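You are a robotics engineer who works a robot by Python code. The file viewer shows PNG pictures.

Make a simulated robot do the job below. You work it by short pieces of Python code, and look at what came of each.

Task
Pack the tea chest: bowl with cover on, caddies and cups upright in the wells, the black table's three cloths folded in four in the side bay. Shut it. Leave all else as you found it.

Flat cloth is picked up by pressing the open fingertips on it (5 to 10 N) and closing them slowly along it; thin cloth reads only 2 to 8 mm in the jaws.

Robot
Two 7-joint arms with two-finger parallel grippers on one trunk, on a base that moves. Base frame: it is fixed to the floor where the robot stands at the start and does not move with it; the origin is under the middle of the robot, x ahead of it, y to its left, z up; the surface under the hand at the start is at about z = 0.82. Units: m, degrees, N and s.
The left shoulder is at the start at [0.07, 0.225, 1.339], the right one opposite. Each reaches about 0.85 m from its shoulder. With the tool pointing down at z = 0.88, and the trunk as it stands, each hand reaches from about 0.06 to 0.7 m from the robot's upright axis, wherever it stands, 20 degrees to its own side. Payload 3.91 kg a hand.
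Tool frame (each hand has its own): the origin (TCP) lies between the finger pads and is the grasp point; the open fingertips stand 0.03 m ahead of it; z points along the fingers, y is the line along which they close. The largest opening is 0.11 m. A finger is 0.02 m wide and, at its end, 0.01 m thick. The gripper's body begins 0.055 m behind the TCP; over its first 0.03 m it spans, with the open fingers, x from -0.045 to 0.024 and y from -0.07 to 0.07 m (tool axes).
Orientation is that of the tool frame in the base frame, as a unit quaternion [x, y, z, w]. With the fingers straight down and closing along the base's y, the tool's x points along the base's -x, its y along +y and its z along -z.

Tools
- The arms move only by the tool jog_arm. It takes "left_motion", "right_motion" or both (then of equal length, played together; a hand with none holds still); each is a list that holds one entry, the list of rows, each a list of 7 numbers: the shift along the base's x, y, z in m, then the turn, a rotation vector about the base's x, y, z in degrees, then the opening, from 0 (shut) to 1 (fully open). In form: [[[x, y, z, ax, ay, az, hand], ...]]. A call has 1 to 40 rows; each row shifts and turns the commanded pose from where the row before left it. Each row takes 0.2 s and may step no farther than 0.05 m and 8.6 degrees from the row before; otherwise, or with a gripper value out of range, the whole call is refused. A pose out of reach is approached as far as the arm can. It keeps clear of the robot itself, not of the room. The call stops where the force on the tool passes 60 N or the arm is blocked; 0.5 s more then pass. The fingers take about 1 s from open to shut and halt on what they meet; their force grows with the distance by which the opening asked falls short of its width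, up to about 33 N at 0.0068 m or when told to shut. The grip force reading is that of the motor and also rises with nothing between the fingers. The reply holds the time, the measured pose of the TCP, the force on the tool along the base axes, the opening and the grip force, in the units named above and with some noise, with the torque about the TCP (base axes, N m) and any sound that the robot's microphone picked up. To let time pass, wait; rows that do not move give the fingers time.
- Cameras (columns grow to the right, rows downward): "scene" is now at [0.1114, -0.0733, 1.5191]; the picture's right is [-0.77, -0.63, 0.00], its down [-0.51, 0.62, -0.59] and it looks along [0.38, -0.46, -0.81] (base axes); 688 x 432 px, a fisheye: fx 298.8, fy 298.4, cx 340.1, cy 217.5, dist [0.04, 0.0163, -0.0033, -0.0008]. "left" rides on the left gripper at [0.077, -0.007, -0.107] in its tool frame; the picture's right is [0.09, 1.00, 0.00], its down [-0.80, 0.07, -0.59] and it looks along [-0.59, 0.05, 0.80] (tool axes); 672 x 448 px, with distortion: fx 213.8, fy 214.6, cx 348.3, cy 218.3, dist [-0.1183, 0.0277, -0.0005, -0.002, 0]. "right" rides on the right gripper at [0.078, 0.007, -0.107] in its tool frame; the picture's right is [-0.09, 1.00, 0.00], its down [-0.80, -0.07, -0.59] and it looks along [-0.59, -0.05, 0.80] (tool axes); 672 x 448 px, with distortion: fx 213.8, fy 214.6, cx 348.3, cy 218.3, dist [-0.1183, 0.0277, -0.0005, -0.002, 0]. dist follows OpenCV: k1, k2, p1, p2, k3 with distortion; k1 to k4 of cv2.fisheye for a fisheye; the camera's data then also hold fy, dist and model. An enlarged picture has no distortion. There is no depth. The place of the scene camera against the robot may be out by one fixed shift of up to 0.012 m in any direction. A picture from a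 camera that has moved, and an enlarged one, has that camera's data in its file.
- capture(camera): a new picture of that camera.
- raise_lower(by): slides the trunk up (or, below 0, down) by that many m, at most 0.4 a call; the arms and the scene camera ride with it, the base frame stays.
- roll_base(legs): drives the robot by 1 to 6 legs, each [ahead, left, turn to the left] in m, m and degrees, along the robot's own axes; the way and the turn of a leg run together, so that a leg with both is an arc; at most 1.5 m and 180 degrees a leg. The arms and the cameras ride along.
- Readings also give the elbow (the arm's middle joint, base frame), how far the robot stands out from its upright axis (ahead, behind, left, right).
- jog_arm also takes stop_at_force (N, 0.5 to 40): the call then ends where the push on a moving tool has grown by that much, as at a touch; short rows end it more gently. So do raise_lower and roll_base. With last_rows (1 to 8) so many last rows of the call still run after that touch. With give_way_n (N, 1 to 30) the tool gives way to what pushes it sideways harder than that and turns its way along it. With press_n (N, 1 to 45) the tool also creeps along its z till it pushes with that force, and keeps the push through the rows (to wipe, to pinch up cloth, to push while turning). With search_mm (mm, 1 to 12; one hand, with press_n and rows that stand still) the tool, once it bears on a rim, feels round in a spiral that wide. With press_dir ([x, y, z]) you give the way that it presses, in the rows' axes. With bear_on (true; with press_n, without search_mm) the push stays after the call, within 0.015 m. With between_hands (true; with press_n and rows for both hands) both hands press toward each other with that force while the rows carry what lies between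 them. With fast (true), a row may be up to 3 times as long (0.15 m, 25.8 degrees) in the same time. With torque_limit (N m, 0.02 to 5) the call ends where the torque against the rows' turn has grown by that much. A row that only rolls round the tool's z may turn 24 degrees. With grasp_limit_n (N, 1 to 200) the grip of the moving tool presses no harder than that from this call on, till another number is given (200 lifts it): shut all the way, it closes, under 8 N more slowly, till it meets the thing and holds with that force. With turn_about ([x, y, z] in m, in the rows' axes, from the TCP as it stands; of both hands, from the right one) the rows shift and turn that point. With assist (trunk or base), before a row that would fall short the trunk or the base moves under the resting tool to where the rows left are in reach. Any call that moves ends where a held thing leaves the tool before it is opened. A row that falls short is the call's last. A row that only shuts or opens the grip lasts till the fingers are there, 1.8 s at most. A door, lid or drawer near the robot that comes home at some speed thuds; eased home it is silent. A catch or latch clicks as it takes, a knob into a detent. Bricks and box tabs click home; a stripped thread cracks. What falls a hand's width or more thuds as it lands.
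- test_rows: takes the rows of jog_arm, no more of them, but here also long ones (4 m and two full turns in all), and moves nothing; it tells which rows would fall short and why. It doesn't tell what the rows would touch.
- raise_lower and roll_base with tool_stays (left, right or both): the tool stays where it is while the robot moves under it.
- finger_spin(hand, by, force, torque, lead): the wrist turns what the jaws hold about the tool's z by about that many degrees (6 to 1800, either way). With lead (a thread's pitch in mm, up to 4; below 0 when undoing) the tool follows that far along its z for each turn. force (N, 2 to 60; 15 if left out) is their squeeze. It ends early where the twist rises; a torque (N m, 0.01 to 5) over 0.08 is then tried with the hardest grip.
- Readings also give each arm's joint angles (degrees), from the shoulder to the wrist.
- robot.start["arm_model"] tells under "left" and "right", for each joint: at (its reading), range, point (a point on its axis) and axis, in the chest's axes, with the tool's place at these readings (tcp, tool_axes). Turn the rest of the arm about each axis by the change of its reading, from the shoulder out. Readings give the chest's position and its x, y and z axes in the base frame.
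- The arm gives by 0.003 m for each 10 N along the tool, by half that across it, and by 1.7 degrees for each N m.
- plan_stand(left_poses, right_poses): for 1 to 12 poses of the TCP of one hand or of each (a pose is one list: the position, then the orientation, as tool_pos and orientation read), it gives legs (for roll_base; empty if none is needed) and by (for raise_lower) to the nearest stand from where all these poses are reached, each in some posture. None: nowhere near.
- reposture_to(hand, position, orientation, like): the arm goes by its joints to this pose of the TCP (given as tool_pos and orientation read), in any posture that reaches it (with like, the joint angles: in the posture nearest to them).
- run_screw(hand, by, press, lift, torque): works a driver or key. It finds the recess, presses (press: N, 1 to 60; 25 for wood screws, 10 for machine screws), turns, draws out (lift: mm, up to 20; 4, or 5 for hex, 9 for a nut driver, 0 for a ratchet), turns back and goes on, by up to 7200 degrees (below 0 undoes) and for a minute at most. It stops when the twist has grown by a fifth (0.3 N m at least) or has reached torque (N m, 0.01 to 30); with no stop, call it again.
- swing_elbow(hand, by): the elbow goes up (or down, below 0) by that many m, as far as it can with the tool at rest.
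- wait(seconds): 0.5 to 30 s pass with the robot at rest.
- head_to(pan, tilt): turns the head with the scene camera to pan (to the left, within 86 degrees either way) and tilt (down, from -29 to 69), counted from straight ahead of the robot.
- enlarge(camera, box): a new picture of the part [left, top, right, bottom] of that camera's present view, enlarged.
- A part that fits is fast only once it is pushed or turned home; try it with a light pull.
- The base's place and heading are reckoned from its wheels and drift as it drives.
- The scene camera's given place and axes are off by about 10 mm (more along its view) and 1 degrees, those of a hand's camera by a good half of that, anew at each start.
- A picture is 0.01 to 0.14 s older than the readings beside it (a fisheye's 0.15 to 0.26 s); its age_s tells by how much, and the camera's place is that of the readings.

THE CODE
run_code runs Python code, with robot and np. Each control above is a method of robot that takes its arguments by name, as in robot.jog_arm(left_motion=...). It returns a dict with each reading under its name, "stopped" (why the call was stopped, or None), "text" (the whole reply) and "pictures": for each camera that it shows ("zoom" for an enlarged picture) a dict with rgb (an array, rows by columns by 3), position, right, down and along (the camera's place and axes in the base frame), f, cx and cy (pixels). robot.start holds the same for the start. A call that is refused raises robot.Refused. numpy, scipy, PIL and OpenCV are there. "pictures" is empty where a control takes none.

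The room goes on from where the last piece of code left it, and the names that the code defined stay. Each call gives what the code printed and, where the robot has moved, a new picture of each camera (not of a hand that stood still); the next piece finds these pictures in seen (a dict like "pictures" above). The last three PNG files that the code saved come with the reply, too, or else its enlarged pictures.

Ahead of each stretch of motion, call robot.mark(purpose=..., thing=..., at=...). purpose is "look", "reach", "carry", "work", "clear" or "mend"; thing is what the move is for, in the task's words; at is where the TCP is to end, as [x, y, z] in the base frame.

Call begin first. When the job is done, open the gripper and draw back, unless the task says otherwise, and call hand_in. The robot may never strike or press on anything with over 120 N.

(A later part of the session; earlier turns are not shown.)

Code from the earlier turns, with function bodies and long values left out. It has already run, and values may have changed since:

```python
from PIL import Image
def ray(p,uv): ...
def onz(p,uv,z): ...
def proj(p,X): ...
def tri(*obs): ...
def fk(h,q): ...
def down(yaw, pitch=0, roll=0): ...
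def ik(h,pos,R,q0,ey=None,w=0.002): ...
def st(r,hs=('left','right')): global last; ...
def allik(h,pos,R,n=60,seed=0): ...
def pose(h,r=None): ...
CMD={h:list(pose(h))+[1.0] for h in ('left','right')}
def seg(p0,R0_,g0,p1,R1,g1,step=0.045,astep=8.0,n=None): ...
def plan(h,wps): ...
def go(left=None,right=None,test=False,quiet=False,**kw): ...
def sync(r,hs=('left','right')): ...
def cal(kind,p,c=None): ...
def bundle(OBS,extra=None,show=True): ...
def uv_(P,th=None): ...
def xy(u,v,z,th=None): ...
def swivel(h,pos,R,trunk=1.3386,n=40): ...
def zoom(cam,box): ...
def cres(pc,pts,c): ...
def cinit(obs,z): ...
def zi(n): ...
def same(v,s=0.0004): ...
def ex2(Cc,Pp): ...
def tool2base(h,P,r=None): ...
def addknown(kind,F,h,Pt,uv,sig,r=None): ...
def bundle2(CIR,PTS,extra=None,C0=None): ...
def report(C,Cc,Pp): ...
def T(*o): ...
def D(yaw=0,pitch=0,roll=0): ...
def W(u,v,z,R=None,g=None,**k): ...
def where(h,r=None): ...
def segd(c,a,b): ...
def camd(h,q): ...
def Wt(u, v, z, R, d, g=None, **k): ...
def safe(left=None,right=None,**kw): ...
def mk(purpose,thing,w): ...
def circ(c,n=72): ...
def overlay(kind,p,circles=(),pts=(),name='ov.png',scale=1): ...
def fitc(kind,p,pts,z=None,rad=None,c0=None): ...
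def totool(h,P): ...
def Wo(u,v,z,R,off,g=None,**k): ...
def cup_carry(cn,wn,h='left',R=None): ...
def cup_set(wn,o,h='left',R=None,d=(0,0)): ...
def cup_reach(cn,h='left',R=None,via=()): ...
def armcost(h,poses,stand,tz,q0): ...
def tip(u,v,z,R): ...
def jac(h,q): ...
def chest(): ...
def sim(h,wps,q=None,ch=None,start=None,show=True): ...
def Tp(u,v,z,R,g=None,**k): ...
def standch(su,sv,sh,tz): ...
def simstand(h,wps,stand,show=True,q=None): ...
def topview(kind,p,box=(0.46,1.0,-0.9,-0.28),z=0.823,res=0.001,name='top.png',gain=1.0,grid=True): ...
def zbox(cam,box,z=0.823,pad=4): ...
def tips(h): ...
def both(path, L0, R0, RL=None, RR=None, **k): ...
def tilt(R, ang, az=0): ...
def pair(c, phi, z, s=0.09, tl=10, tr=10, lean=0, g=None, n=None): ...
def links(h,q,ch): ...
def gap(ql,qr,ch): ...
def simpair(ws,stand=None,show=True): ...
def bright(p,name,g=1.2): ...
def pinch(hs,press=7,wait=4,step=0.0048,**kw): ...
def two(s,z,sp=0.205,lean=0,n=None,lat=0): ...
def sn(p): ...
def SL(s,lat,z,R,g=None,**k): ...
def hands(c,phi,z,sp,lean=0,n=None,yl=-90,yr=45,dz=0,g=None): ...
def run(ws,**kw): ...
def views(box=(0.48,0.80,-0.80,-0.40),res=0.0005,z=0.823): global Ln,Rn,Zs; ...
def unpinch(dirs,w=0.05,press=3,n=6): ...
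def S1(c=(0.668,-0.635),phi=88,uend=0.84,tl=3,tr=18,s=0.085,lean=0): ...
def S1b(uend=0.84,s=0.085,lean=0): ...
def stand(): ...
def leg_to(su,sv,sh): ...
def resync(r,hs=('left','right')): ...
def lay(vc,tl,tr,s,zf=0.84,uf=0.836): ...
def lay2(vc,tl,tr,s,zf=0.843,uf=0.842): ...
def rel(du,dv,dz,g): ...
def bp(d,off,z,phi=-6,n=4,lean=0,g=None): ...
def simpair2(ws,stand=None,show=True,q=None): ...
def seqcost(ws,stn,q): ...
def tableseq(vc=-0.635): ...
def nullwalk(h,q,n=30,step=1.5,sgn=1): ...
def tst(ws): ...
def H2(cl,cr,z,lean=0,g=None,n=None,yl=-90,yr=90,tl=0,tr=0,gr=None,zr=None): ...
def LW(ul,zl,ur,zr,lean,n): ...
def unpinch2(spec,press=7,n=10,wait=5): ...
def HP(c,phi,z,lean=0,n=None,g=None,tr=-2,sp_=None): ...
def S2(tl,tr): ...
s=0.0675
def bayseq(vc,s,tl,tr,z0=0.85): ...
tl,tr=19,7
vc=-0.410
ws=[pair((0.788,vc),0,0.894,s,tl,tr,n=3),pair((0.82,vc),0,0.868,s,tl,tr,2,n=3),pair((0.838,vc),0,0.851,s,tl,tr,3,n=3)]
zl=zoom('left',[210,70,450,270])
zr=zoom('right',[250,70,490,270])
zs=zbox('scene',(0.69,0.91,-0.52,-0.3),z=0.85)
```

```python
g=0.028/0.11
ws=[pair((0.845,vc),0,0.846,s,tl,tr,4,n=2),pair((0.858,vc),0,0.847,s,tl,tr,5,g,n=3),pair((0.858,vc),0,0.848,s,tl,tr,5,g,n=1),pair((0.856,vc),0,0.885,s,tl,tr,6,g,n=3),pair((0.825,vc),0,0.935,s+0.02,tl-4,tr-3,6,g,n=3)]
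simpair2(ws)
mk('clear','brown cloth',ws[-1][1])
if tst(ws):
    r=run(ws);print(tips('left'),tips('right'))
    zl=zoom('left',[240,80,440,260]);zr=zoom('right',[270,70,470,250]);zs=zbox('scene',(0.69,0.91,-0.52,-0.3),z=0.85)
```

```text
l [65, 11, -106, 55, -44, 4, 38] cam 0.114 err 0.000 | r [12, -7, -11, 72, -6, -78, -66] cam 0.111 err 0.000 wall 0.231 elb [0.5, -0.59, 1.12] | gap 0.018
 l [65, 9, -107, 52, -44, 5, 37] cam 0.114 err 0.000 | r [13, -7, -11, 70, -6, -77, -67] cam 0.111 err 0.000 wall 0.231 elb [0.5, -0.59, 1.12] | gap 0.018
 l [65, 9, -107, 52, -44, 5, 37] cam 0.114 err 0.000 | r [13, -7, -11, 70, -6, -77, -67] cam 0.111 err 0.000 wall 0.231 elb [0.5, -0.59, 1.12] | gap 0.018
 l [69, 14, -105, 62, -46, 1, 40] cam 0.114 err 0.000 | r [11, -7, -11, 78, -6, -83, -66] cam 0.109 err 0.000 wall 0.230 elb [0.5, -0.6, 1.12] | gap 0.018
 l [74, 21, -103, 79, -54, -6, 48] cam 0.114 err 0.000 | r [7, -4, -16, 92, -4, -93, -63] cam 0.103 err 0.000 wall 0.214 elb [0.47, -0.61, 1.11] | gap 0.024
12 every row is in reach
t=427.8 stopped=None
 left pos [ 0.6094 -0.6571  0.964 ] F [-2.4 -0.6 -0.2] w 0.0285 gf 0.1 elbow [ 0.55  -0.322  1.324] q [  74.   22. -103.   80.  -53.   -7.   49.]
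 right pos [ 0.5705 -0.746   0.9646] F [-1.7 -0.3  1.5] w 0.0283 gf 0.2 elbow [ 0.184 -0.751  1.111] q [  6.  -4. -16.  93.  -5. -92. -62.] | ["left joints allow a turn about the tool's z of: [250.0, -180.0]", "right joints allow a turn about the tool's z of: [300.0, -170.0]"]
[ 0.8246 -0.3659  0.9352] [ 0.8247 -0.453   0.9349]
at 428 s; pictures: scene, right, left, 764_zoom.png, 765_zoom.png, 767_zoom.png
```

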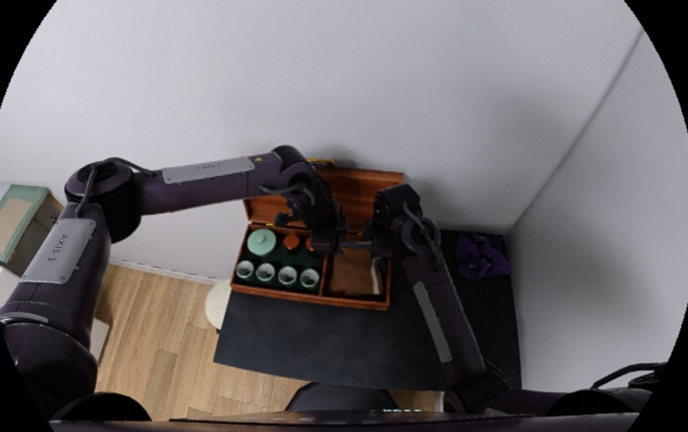

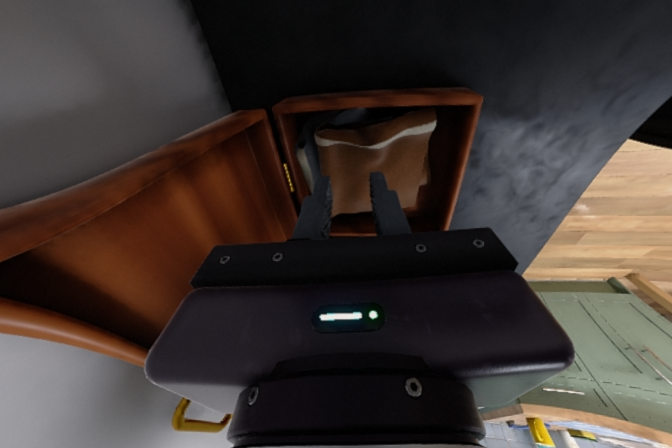

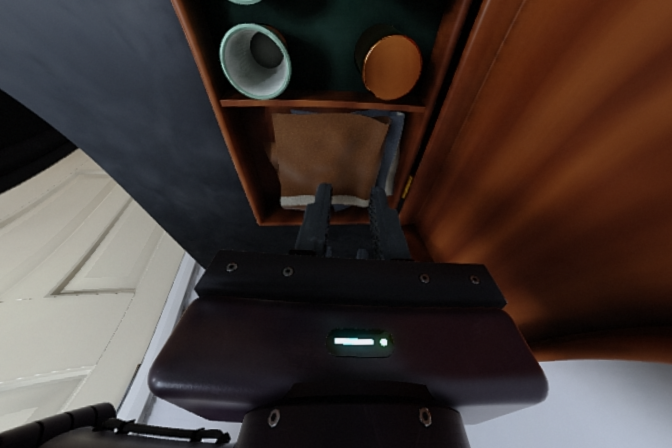

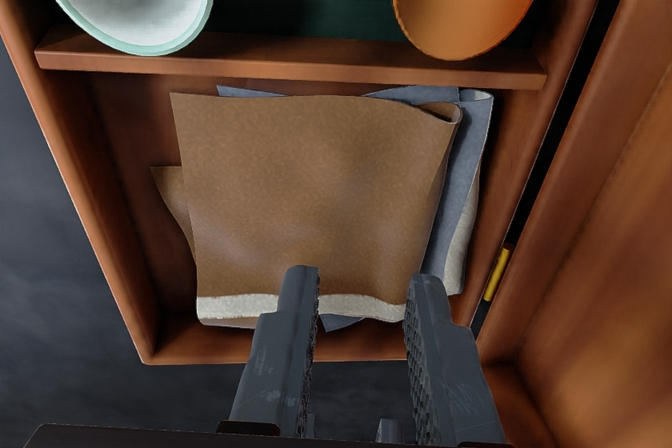

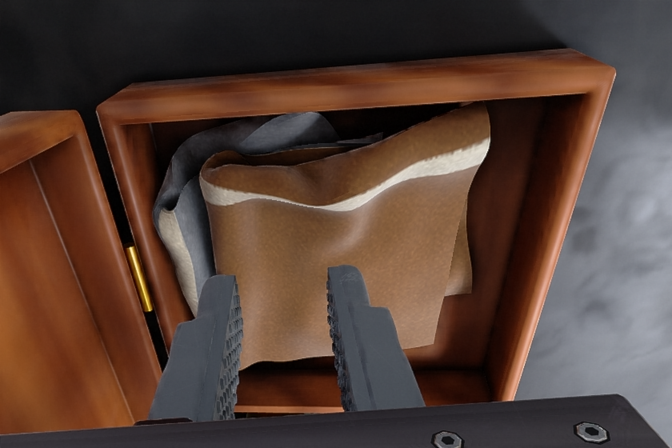

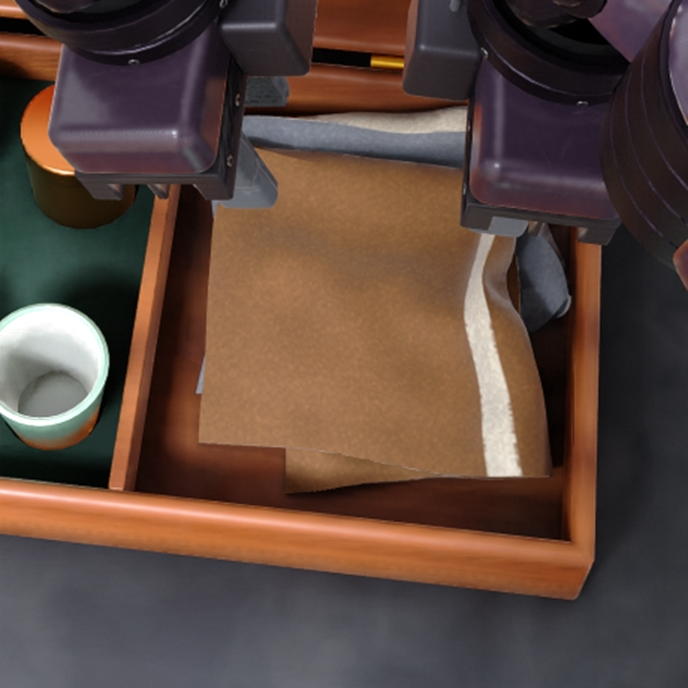

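```python
G=0.045/0.11
w=(Tp(0.77,-0.335,0.965,tilt(D(-90),14,-90),G,n=4),Tp(0.69,-0.515,0.955,tilt(D(100),0,100),G,n=4))
simpair2([w])
mk('reach','purple cloth',xy(0.85,-0.725,0.853))
if tst([w]):
    r=run([w])
    r=robot.roll_base(legs=[leg_to(0.338,-0.478,-21)]);st(r);sync(r);print(stand(),tips('left'),tips('right'))
    zs=zbox('scene',(0.80,0.98,-0.88,-0.68));bright(zs,'a.png',1.3)
```

```text
l [77, 29, -102, 92, -61, -4, 54] cam 0.114 err 0.000 | r [-15, 1, -15, 118, -10, -103, -69] cam 0.100 err 0.000 wall 0.174 elb [0.36, -0.65, 1.11] | gap 0.127
4 every row is in reach
t=429.2 stopped=None
 left pos [ 0.5747 -0.6084  0.9943] F [-2.3 -0.6 -1. ] w 0.0455 gf 0.1 elbow [ 0.551 -0.282  1.345] q [  78.   30. -103.   93.  -60.   -4.   55.]
 right pos [ 0.4263 -0.7469  0.9855] F [0.7 1.  0.6] w 0.0447 gf 0.1 elbow [ 0.067 -0.753  1.112] q [ -15.    3.  -17.  119.   -6. -103.  -70.] | ["left joints allow a turn about the tool's z of: [250.0, -130.0]", "right joints allow a turn about the tool's z of: [40.0, -90.0]"]
t=431.6 stopped=None
 left pos [ 0.4764 -0.8514  0.9943] F [-2.3 -0.4 -0.4] w 0.0455 gf 0.1 elbow [ 0.607 -0.551  1.345] q [  78.   30. -103.   93.  -60.   -4.   55.]
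 right pos [ 0.2813 -0.906   0.9858] F [0.3 0.1 2.7] w 0.0447 gf 0.0 elbow [-0.039 -0.745  1.112] q [ -15.    3.  -17.  119.   -6. -103.  -70.] | []
(np.float64(0.3346), np.float64(-0.4754), -20.8) [ 0.7741 -0.5959  0.9652] [ 0.6206 -0.7176  0.9558]
at 432 s; pictures: scene, right, left, a.png
```

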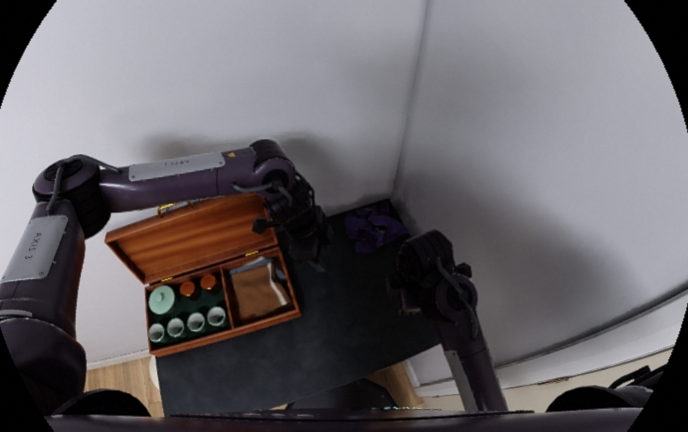

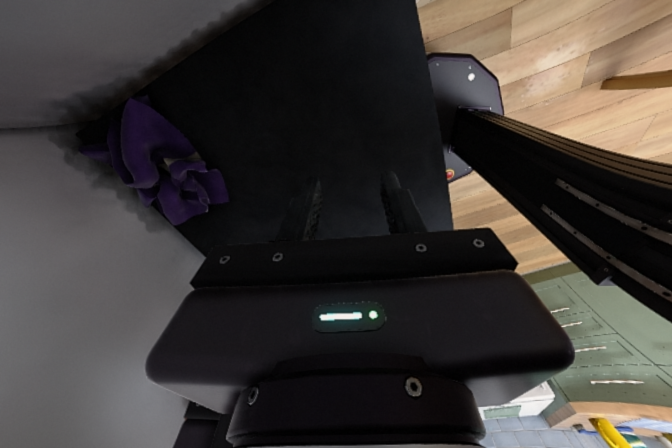

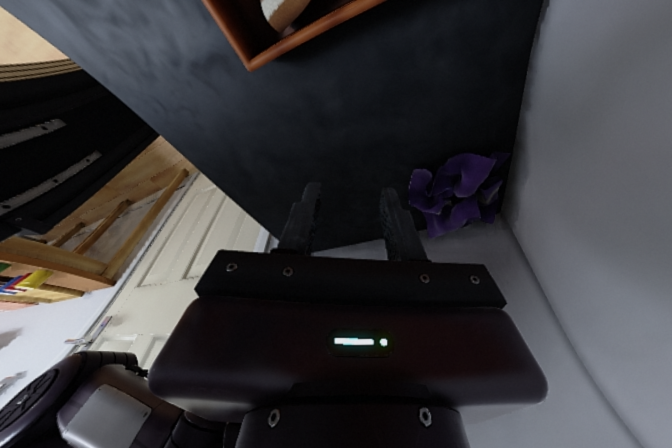

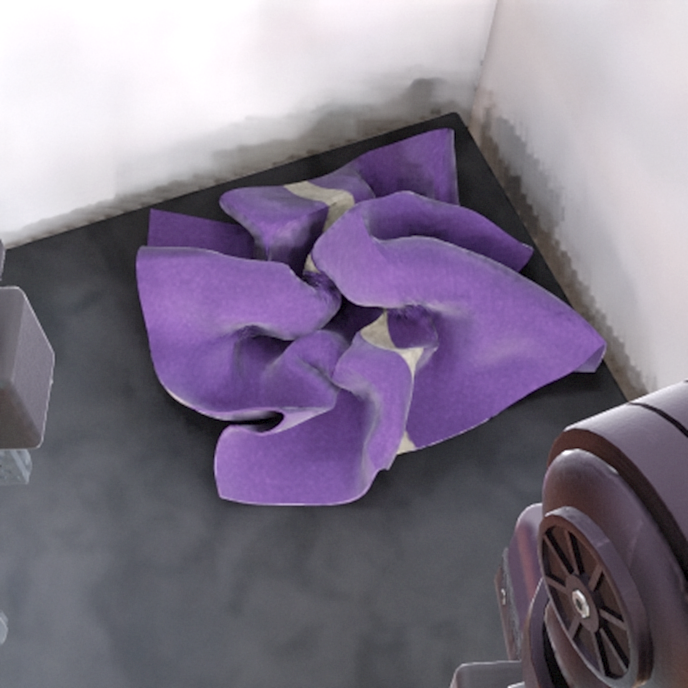

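```python
zl=zoom('left',[395,145,520,245]);zr=zoom('right',[75,85,245,235]);bright(zl,'b.png',1.3);bright(zr,'c.png',1.3)
topview('scene',zs,(0.79,0.99,-0.89,-0.68),0.823,0.0003,'a.png',1.3)
```

```text
at 432 s; pictures: b.png, c.png, a.png
```

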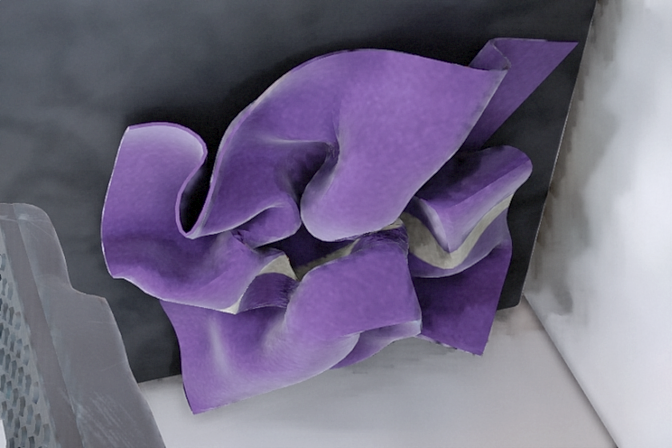

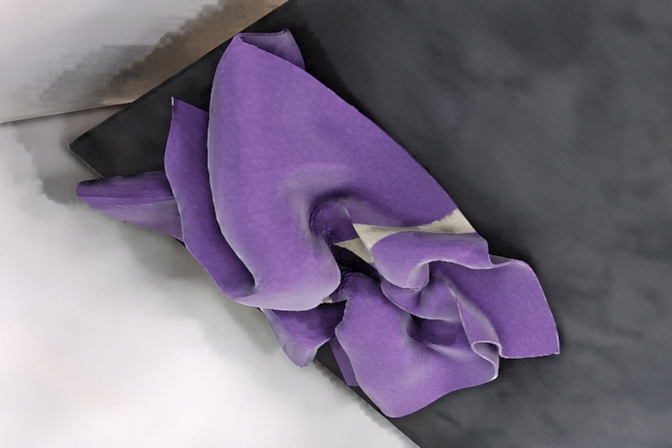

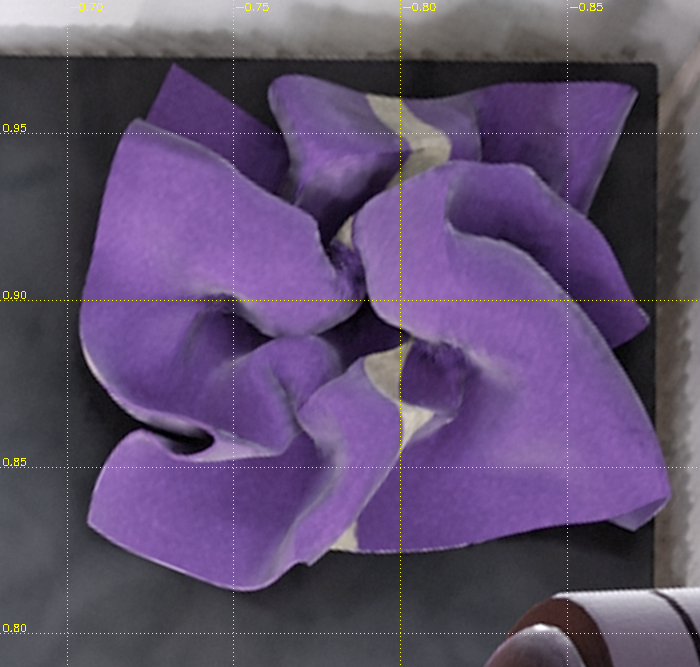

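```python
ps,pl,pr=cal('scene',zs),cal('left',zl),cal('right',zr)
print('FL',T((ps,(219,497)),(pl,(128,125)),(pr,(559,353))))
print('pleat foot',T((ps,(228,425)),(pl,(204,145)),(pr,(503,357))))
print('pleat top',T((ps,(282,416)),(pl,(187,235)),(pr,(474,343))))
print('lobe end',T((ps,(139,248)),(pl,(506,70))))
print('FR lobe',T((ps,(605,346)),(pl,(193,413)),(pr,(237,35))))
print('BL',T((ps,(151,209)),(pl,(576,43))))
pts=[(215,150),(240,110),(280,78),(330,54),(380,50)]
for z in (0.825,0.84): print(z,uv_(onz(pl,pts,z))[:,:2].round(3).tolist())
pts=[(200,411),(170,395),(152,360),(142,310)]
for z in (0.825,0.84): print(z,uv_(onz(ps,pts,z))[:,:2].round(3).tolist())
```

```text
FL (array([ 0.8289, -0.7033,  0.8298]), [0.0013, 0.0001, 0.0014])
pleat foot (array([ 0.8521, -0.7159,  0.838 ]), [0.0025, 0.0008, 0.0017])
pleat top (array([ 0.8387, -0.7329,  0.8595]), [0.0008, 0.001, 0.0016])
lobe end (array([ 0.9403, -0.7143,  0.8439]), [0.0005, 0.0005])
FR lobe (array([ 0.8279, -0.8675,  0.8477]), [0.0009, 0.0008, 0.0016])
BL (array([ 0.9712, -0.7324,  0.8212]), [0.0005, 0.0005])
0.825 [[0.857, -0.731], [0.866, -0.716], [0.88, -0.707], [0.895, -0.703], [0.911, -0.708]]
0.84 [[0.855, -0.717], [0.864, -0.702], [0.876, -0.694], [0.891, -0.691], [0.905, -0.695]]
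0.825 [[0.871, -0.713], [0.882, -0.705], [0.9, -0.704], [0.923, -0.709]]
0.84 [[0.863, -0.709], [0.874, -0.701], [0.891, -0.701], [0.915, -0.705]]
at 432 s; pictures: none, as the robot has not moved
```

```python
G=0.046/0.11;RP=tilt(D(-94),15,-94);cp=(0.858,-0.7215)
wl=[Tp(0.835,-0.69,0.915,tilt(D(-100),15,-100),G,n=4),Tp(*cp,0.875,RP,G,n=3)]
sim('left',wl+[Tp(*cp,0.823,RP,G)])
mk('reach','purple cloth',Tp(*cp,0.823,RP,G))
go(left=wl+[Tp(*cp,0.825,RP,G)],test=True)
r=safe(left=wl);print(tips('left'))
zl=zoom('left',[280,110,430,240]);bright(zl,'a.png',1.2)
im=Image.open('a.png').convert('RGB');from PIL import ImageDraw;d=ImageDraw.Draw(im);pl=cal('left',zl)
for du in (-0.023,0.023):
  for z,col in ((0.822,'yellow'),(0.835,'red')):
    P=[xy(cp[0]+du+np.sign(du)*a,cp[1]-du*0.07+b,z) for a,b in ((0,-0.007),(0,0.007),(0.009,0.007),(0.009,-0.007),(0,-0.007))]
    d.line([tuple(np.ravel(proj(pl,p))) for p in P],fill=col)
im.save('a.png')
```

```text
left [ 0.836 -0.682  0.944] [72, 9, -102, 58, -55, -1, 60] wall 0.186 cam 0.114 err 0.000 elb [ 0.35  0.25 -0.1 ]
   left [ 0.859 -0.714  0.904] [67, -6, -105, 32, -52, 6, 58] wall 0.159 cam 0.114 err 0.000 elb [ 0.34  0.18 -0.12]
   left [ 0.859 -0.714  0.852] [59, -19, -138, 10, -35, 31, 76] wall 0.159 cam 0.114 err 0.000 elb [ 0.3   0.12 -0.15]
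   worst wall 0.159 cam 0.114 err 0.000
9 rows: every row is in reach
t=433.9 stopped=None
 left pos [ 0.5015 -0.9988  0.9038] F [-2.2  0.2  1.1] w 0.0455 gf 0.0 elbow [ 0.493 -0.679  1.285] q [  67.   -4. -102.   35.  -52.    3.   57.] | ["left joints allow a turn about the tool's z of: [270.0, -190.0]"]
[ 0.8589 -0.7222  0.8748]
at 434 s; pictures: scene, left, a.png
```

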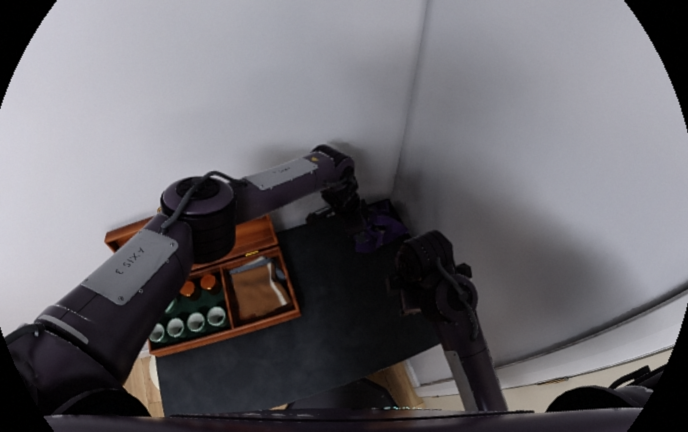

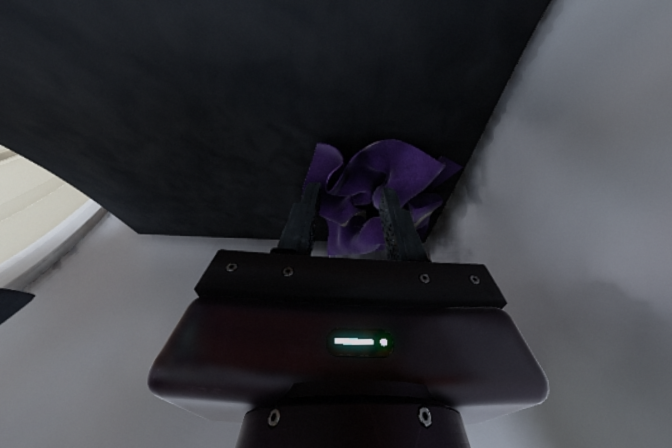

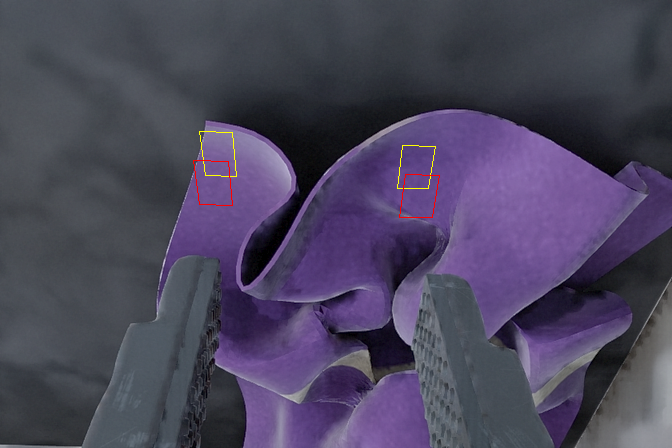

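```python
for t in (15,19,23):
    RP=tilt(D(-94),t,-94);sim('left',[Tp(0.858,-0.722,0.85,RP,G),Tp(0.858,-0.722,0.823,RP,G)])
```

```text
left [ 0.859 -0.714  0.879] [63, -12, -107, 19, -50, 10, 53] wall 0.159 cam 0.114 err 0.000 elb [ 0.32  0.15 -0.14]
   left [ 0.859 -0.714  0.852] [59, -19, -138, 10, -35, 31, 75] wall 0.159 cam 0.114 err 0.000 elb [ 0.3   0.12 -0.15]
   worst wall 0.159 cam 0.114 err 0.000
   left [ 0.859 -0.712  0.878] [63, -5, -103, 30, -46, 7, 54] wall 0.166 cam 0.114 err 0.000 elb [ 0.33  0.18 -0.14]
   left [ 0.859 -0.712  0.851] [59, -16, -114, 9, -42, 19, 54] wall 0.166 cam 0.114 err 0.000 elb [ 0.3   0.13 -0.15]
   worst wall 0.163 cam 0.114 err 0.000
   left [ 0.859 -0.71   0.878] [62, 0, -101, 36, -43, 6, 53] wall 0.173 cam 0.114 err 0.000 elb [ 0.33  0.21 -0.14]
   left [ 0.859 -0.71   0.851] [59, -7, -104, 23, -40, 12, 51] wall 0.173 cam 0.114 err 0.000 elb [ 0.32  0.17 -0.16]
   worst wall 0.164 cam 0.114 err 0.000
at 434 s; pictures: none, as the robot has not moved
```

```python
RP=tilt(D(-94),22,-94)
r=safe(left=[Tp(0.858,-0.7235,0.85,RP,G,n=2),Tp(0.858,-0.7235,0.829,RP,G,n=3)]);print(tips('left'))
z0=zoom('left',[290,130,420,240])
mk('work','purple cloth',CMD['left'][0])
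r=pinch(('left',),press=7,wait=4,press_dir=[0,0,-1])
z1=zoom('left',[290,130,420,240]);bright(z0,'a.png',1.2);bright(z1,'b.png',1.2)
```

```text
t=435.5 stopped=None
 left pos [ 0.5026 -0.9973  0.8573] F [-2.7  0.1  2.6] w 0.0455 gf 0.0 elbow [ 0.479 -0.67   1.254] q [  60.   -4. -103.   27.  -42.    9.   51.] | ["left joints allow a turn about the tool's z of: [260.0, -200.0]"]
[ 0.8591 -0.724   0.8295]
t=444.0 stopped=None
 left pos [ 0.5028 -0.9983  0.853 ] F [-3.4  2.2  7. ] w 0.0032 gf 8.3 elbow [ 0.467 -0.677  1.252] q [  59.   -7. -104.   22.  -42.   11.   50.] | ["left joints allow a turn about the tool's z of: [260.0, -170.0]"]
left tips [ 0.8597 -0.7246  0.8251]
at 444 s; pictures: scene, left, a.png, b.png
```

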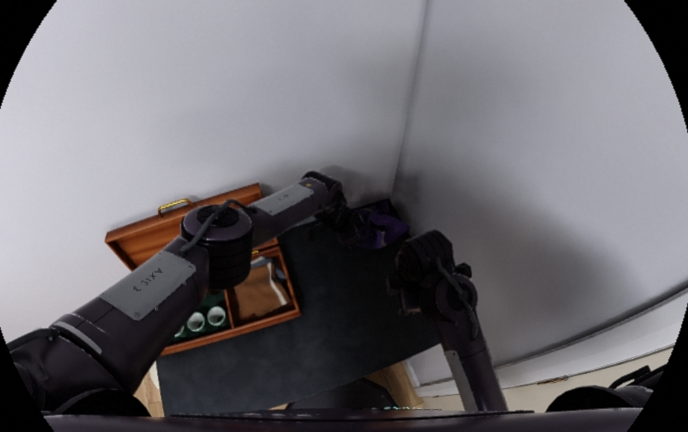

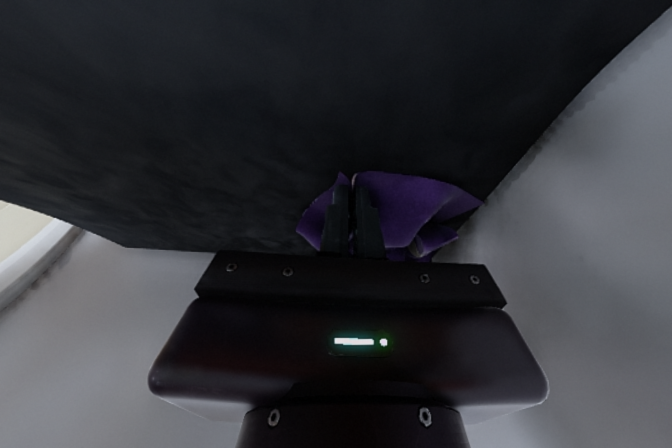

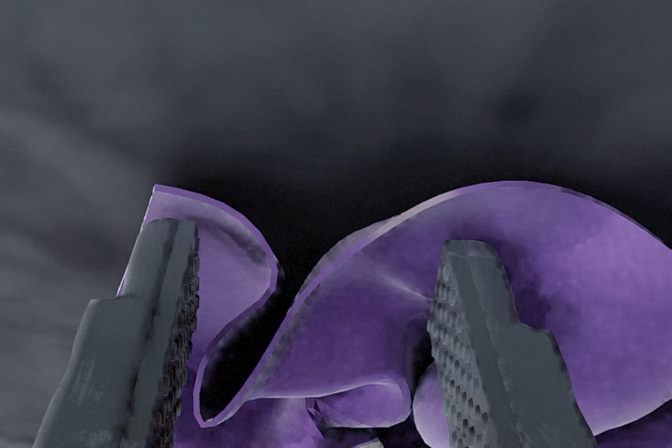

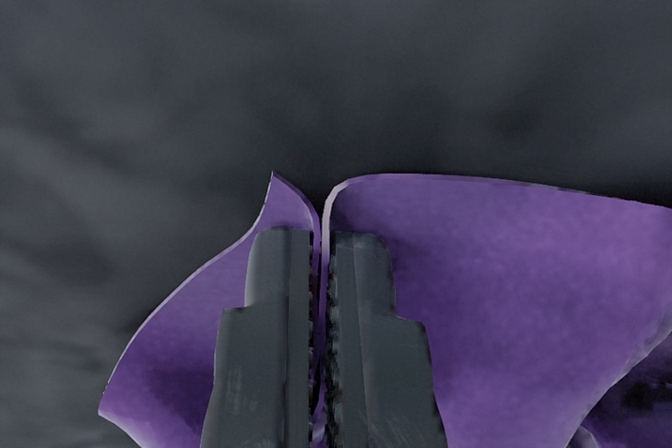

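```python
wl=[Tp(0.845,-0.705,0.85,tilt(D(-94),21,-94),n=3),Tp(0.79,-0.63,0.87,tilt(D(-92),17,-92),n=5),Tp(0.735,-0.548,0.875,tilt(D(-90),12,-90),n=5)]
mk('work','purple cloth',wl[-1])
r=safe(left=wl);print(tips('left'))
zs=zbox('scene',(0.66,0.92,-0.82,-0.53));bright(zs,'a.png',1.3)
```

```text
t=447.6 stopped=None
 left pos [ 0.4567 -0.7893  0.9025] F [-2.1  0.6 -1.4] w 0.0030 gf 8.5 elbow [ 0.594 -0.496  1.272] q [ 59.  36. -98.  97. -52. -24.  71.] | ["left joints allow a turn about the tool's z of: [270.0, -230.0]"]
[ 0.7344 -0.5468  0.8732]
at 448 s; pictures: scene, left, a.png
```

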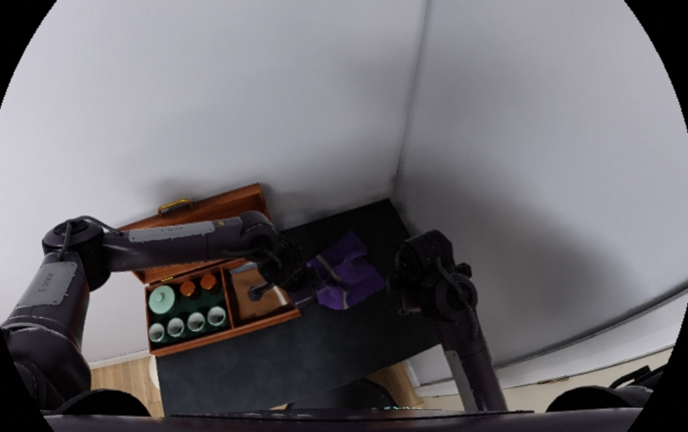

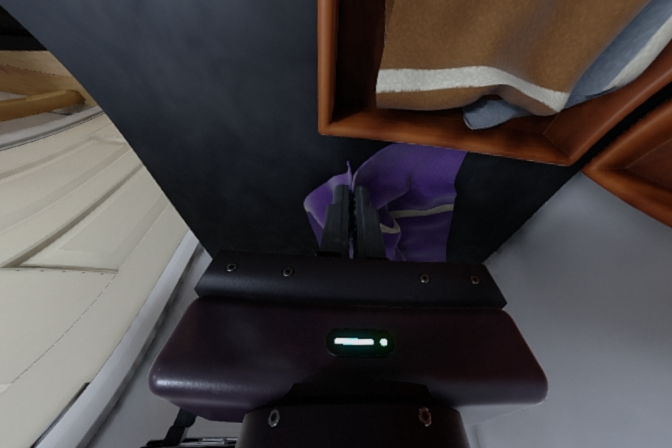

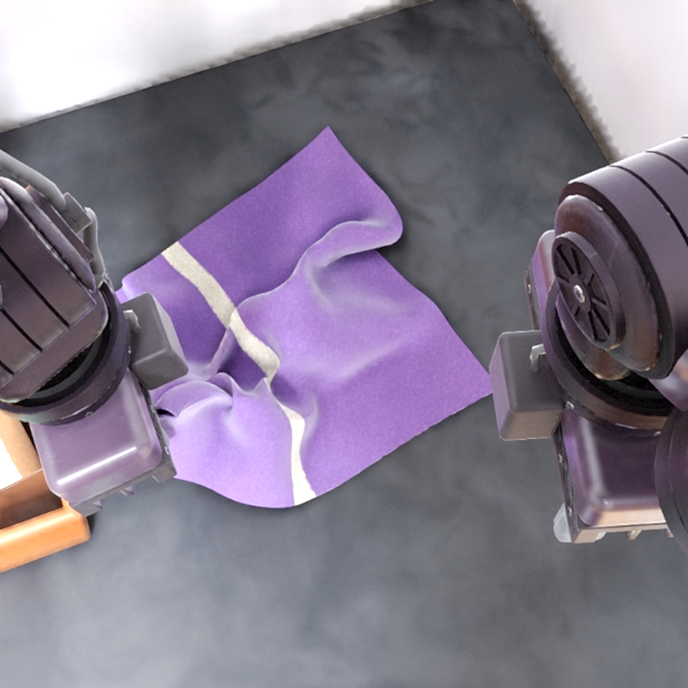

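```python
views((0.64,0.92,-0.82,-0.49))
```

```text
at 448 s; pictures: a.png, b.png, c.png
```

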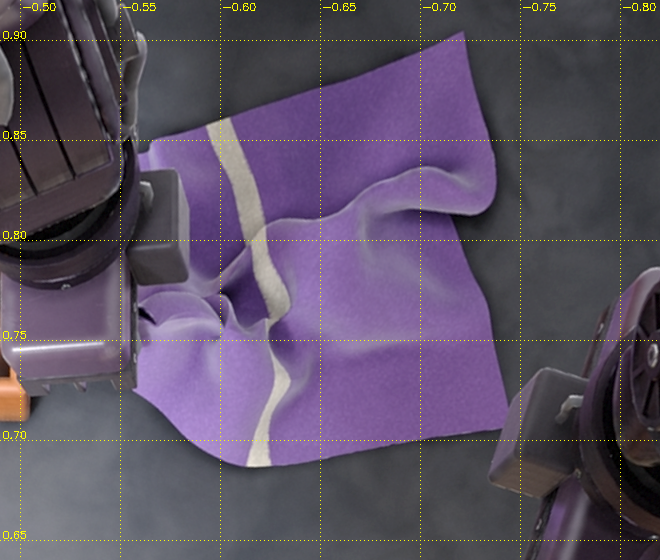

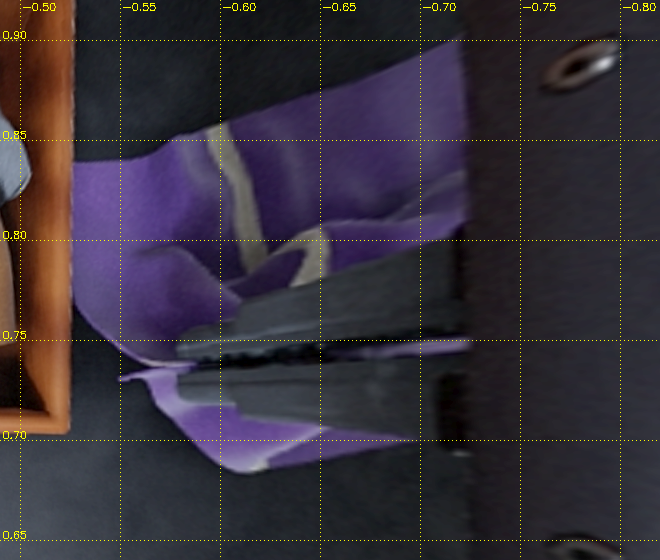

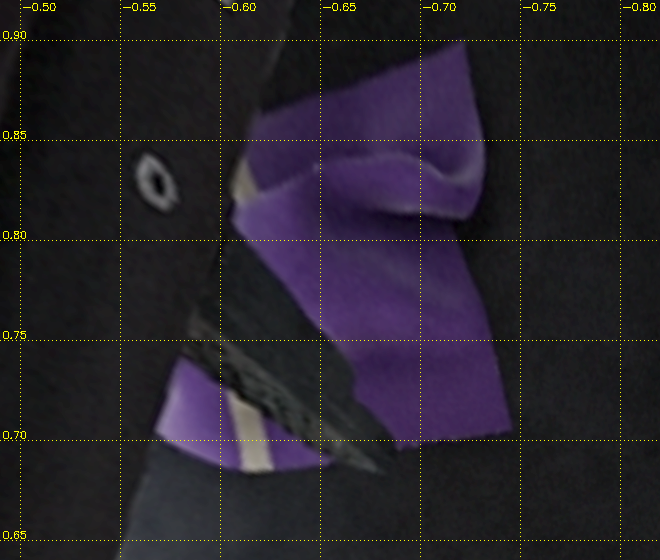

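```python
G=0.07/0.11;RR_=tilt(D(100.5),-2,100.5);cr=(0.7487,-0.7227)
wr=[Tp(0.72,-0.722,0.89,tilt(D(95),-2,95),G,n=4),Tp(*cr,0.858,RR_,G,n=2),Tp(*cr,0.826,RR_,G,n=3)]
sim('right',wr)
mk('reach','purple cloth',wr[-1])
r=safe(right=wr);print(tips('right'))
z0=zoom('right',[270,130,430,240]);bright(z0,'a.png',1.2)
```

```text
right [ 0.72  -0.721  0.92 ] [4, 0, -18, 90, -14, -93, -84] wall 0.050 cam 0.112 err 0.000 elb [ 0.1  -0.22 -0.3 ]
   right [ 0.749 -0.722  0.888] [10, -1, -19, 78, -16, -87, -87] wall 0.051 cam 0.113 err 0.000 elb [ 0.14 -0.21 -0.29]
   right [ 0.749 -0.722  0.856] [11, 0, -21, 72, -15, -81, -86] wall 0.051 cam 0.114 err 0.000 elb [ 0.14 -0.22 -0.29]
   worst wall 0.050 cam 0.104 err 0.000
t=450.1 stopped=None
 right pos [ 0.3974 -0.9604  0.8554] F [ 0.4 -1.6  1.7] w 0.0698 gf 0.0 elbow [ 0.067 -0.828  1.115] q [ 11.   0. -22.  73. -16. -82. -84.] | ["right joints allow a turn about the tool's z of: [100.0, -210.0]"]
[ 0.7488 -0.7222  0.8254]
at 450 s; pictures: scene, right, a.png
```

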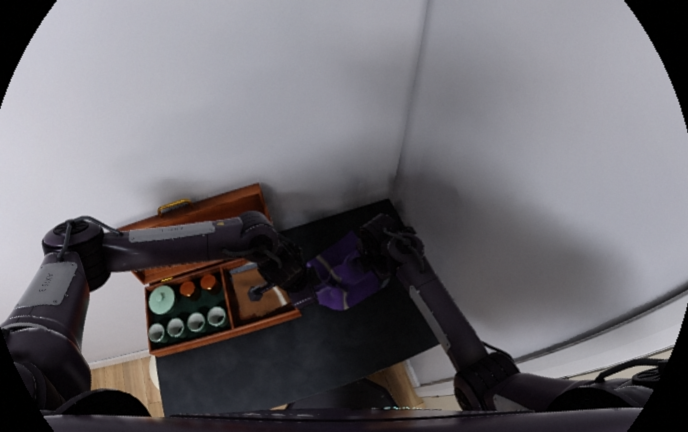

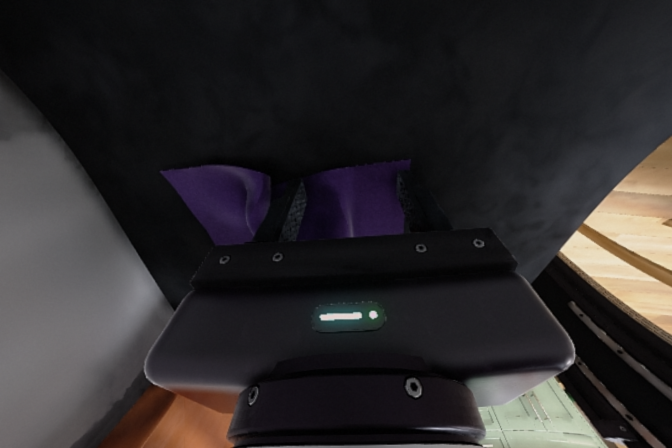

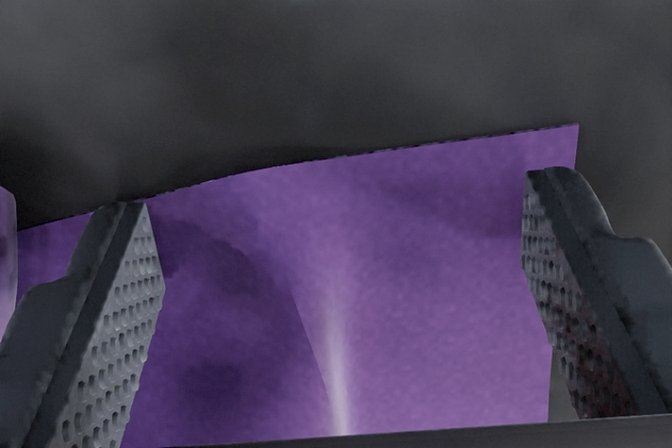

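```python
mk('work','purple cloth',CMD['right'][0])
r=pinch(('right',),press=7,wait=4,press_dir=[0,0,-1])
ws=[H2((0.745,-0.545),(0.755,-0.728),0.90,0,None,3,-90,97,10,-2,None,0.885),H2((0.78,-0.538),(0.785,-0.738),0.97,7,None,4,-90,92,6,-2,None,0.975),H2((0.81,-0.535),(0.81,-0.745),1.005,12,None,3,-90,88,4,-2,None,1.025)]
simpair2(ws)
if 0.0015<r['right_width']<0.012 and tst(ws):
    mk('work','purple cloth',ws[-1][1])
    r=run(ws);print(tips('left'),tips('right'))
    zs=zoom('scene',[285,185,415,300]);zl=zoom('left',[250,70,450,250]);zr=zoom('right',[250,70,450,250])
    bright(zs,'a.png',1.3);bright(zl,'b.png',1.3);bright(zr,'c.png',1.3)
```

```text
t=462.1 stopped=None
 right pos [ 0.3975 -0.9612  0.8517] F [ 0.6 -0.1  6.7] w 0.0040 gf 11.0 elbow [ 0.068 -0.828  1.116] q [ 11.   0. -22.  72. -16. -81. -84.] | ["right joints allow a turn about the tool's z of: [90.0, -210.0]"]
right tips [ 0.7493 -0.7225  0.8217]
 l [62, 35, -97, 97, -59, -23, 76] cam 0.114 err 0.000 | r [10, -2, -17, 81, -17, -91, -84] cam 0.112 err 0.000 wall 0.045 elb [0.4, -0.72, 1.12] | gap 0.098
 l [70, 35, -94, 104, -72, -26, 85] cam 0.114 err 0.000 | r [12, -4, -14, 93, -16, -98, -83] cam 0.110 err 0.000 wall 0.034 elb [0.41, -0.71, 1.12] | gap 0.100
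 l [75, 35, -93, 104, -77, -27, 88] cam 0.114 err 0.000 | r [15, -6, -13, 96, -14, -100, -81] cam 0.109 err 0.000 wall 0.027 elb [0.43, -0.71, 1.12] | gap 0.103
10 every row is in reach
t=464.6 stopped=None
 left pos [ 0.523  -0.8095  1.0327] F [-0.9 -0.3  0.1] w 0.0030 gf 7.6 elbow [ 0.617 -0.523  1.356] q [ 79.  36. -99. 106. -73. -25.  89.]
 right pos [ 0.4383 -1.003   1.0506] F [-0.3 -0.3  0.1] w 0.0037 gf 11.0 elbow [ 0.1   -0.821  1.123] q [  15.   -5.  -14.   96.  -16. -100.  -80.] | ["left joints allow a turn about the tool's z of: [280.0, -80.0]", "right joints allow a turn about the tool's z of: [60.0, -40.0]"]
[ 0.8094 -0.5347  1.0034] [ 0.8094 -0.7449  1.0213]
at 465 s; pictures: scene, right, left, a.png, b.png, c.png
```

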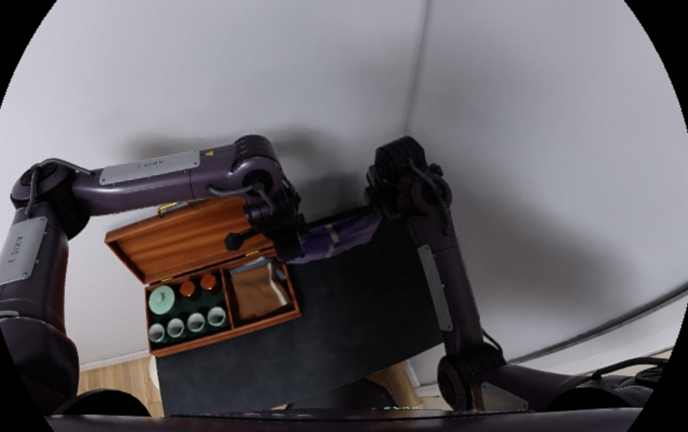

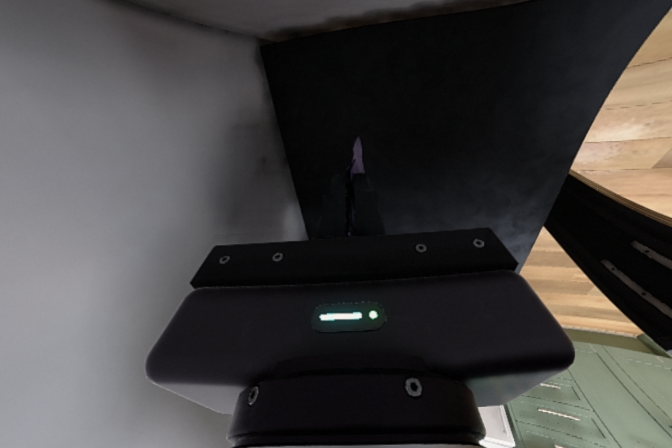

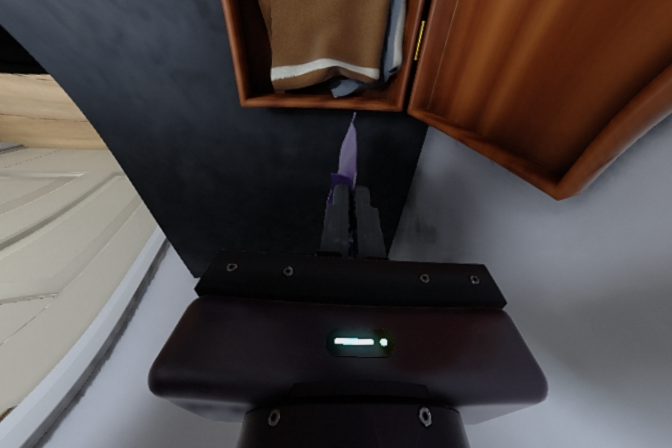

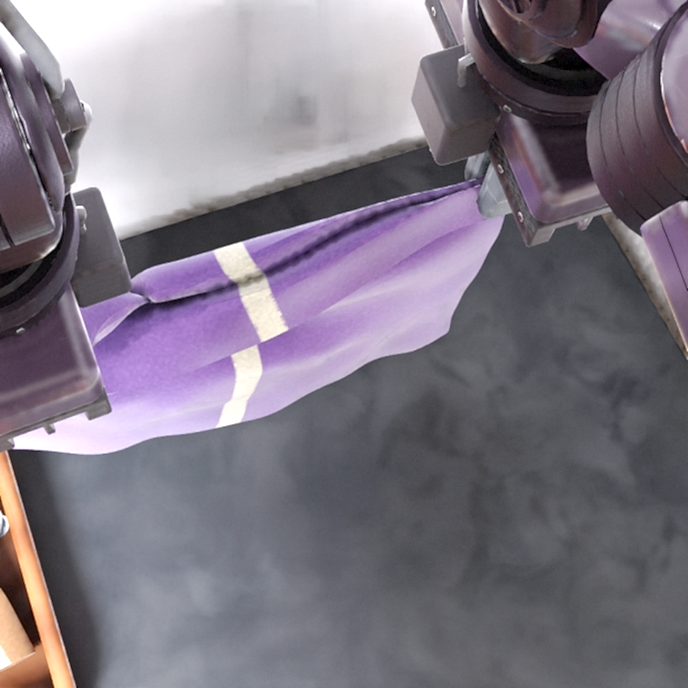

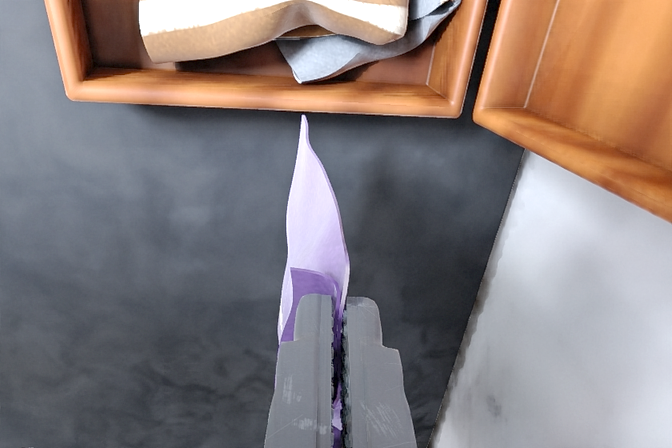

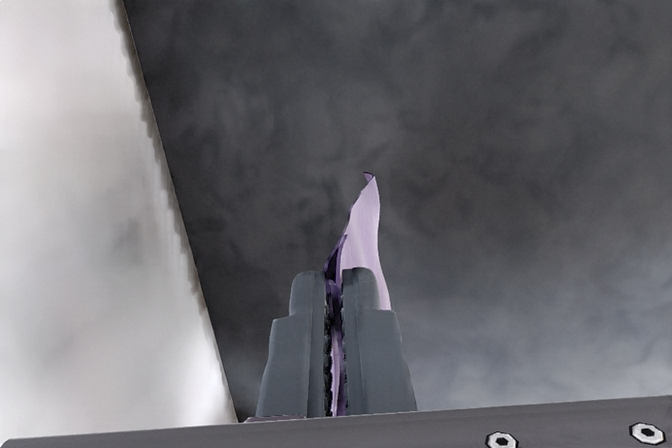

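```python
z2=zoom('scene',[265,215,345,295]);bright(z2,'a.png',1.1)
ps,pl,pr=cal('scene',zs),cal('left',zl),cal('right',zr)
print('BR',T((ps,(448,333)),(pr,(374,175))))
for z in (0.83,0.845,0.86): print(z,uv_(onz(pl,[(303,116)],z)).round(3))
```

```text
BR (array([ 0.8206, -0.7447,  0.8717]), [0.0039, 0.0039])
0.83 [[ 0.825 -0.516  0.83 ]]
0.845 [[ 0.822 -0.512  0.845]]
0.86 [[ 0.82  -0.508  0.86 ]]
at 467 s; pictures: a.png
```

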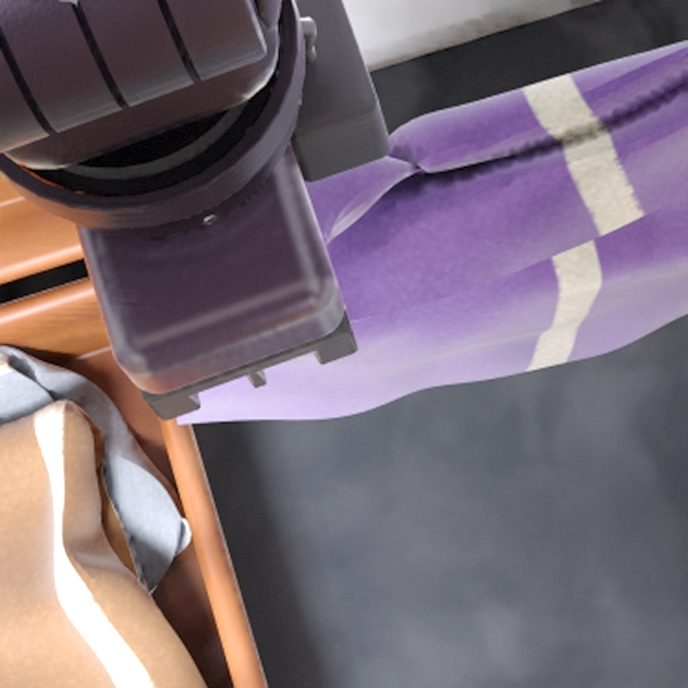

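```python
print('BL',T((cal('scene',z2),(177,424)),(pl,(303,116))))
vL,vR=-0.541,-0.751
def LW(ul,zl,ur,zr,lean,n,tr=-5): return H2((ul,vL),(ur,vR),zl,lean,None,n,-90,88,3,tr,None,zr)
ws=[LW(0.84,0.982,0.84,0.99,12,2),LW(0.78,0.955,0.778,0.961,10,3),LW(0.725,0.912,0.72,0.916,7,4),LW(0.683,0.865,0.676,0.867,3,4),LW(0.658,0.832,0.65,0.832,0,3)]
simpair2(ws);tst(ws)
```

```text
BL (array([ 0.8151, -0.5002,  0.9124]), [0.0061, 0.0061])
 l [78, 32, -100, 96, -70, -24, 83] cam 0.114 err 0.000 | r [20, -3, -18, 85, -14, -93, -77] cam 0.108 err 0.000 wall 0.029 elb [0.44, -0.73, 1.13] | gap 0.087
 l [74, 31, -102, 102, -70, -28, 90] cam 0.114 err 0.000 | r [9, 1, -17, 95, -15, -94, -77] cam 0.109 err 0.000 wall 0.029 elb [0.39, -0.73, 1.11] | gap 0.086
 l [68, 28, -105, 102, -66, -31, 92] cam 0.114 err 0.000 | r [0, 4, -17, 99, -15, -91, -76] cam 0.109 err 0.000 wall 0.029 elb [0.34, -0.73, 1.11] | gap 0.086
 l [62, 26, -107, 98, -60, -32, 89] cam 0.114 err 0.000 | r [-5, 7, -18, 97, -15, -87, -75] cam 0.110 err 0.000 wall 0.029 elb [0.31, -0.74, 1.11] | gap 0.086
 l [58, 24, -109, 94, -56, -31, 86] cam 0.114 err 0.000 | r [-6, 9, -20, 93, -14, -84, -74] cam 0.111 err 0.000 wall 0.029 elb [0.3, -0.74, 1.11] | gap 0.087
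16 every row is in reach
at 467 s; pictures: scene
```

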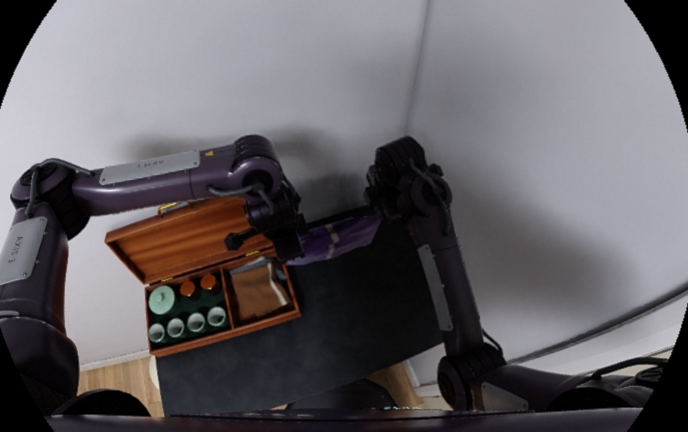

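```python
p2=cal('scene',z2)
def on_u(pc,px,u):
    A_=uv_(onz(pc,[px],0.8))[0];B_=uv_(onz(pc,[px],1.0))[0];t=(u-A_[0])/(B_[0]-A_[0]);return (A_+t*(B_-A_)).round(3)
for u in (0.81,0.82):
    print(u,[on_u(p2,px,u).tolist() for px in ((177,424),(340,417),(545,368))],[on_u(ps,px,u).tolist() for px in ((380,357),(448,333))])
for z in (0.86,0.88,0.9): print(uv_(onz(pl,[(303,116)],z)).round(3),np.ravel(proj(p2,onz(pl,[(303,116)],z)[0])).round(0))
```

```text
0.81 [[0.81, -0.505, 0.932], [0.81, -0.55, 0.901], [0.81, -0.614, 0.887]] [[0.81, -0.696, 0.901], [0.81, -0.734, 0.901]]
0.82 [[0.82, -0.505, 0.912], [0.82, -0.551, 0.88], [0.82, -0.617, 0.865]] [[0.82, -0.702, 0.88], [0.82, -0.74, 0.881]]
[[ 0.82  -0.508  0.86 ]] [215. 491.]
[[ 0.816 -0.503  0.88 ]] [193. 480.]
[[ 0.813 -0.498  0.9  ]] [169. 468.]
at 467 s; pictures: none, as the robot has not moved
```

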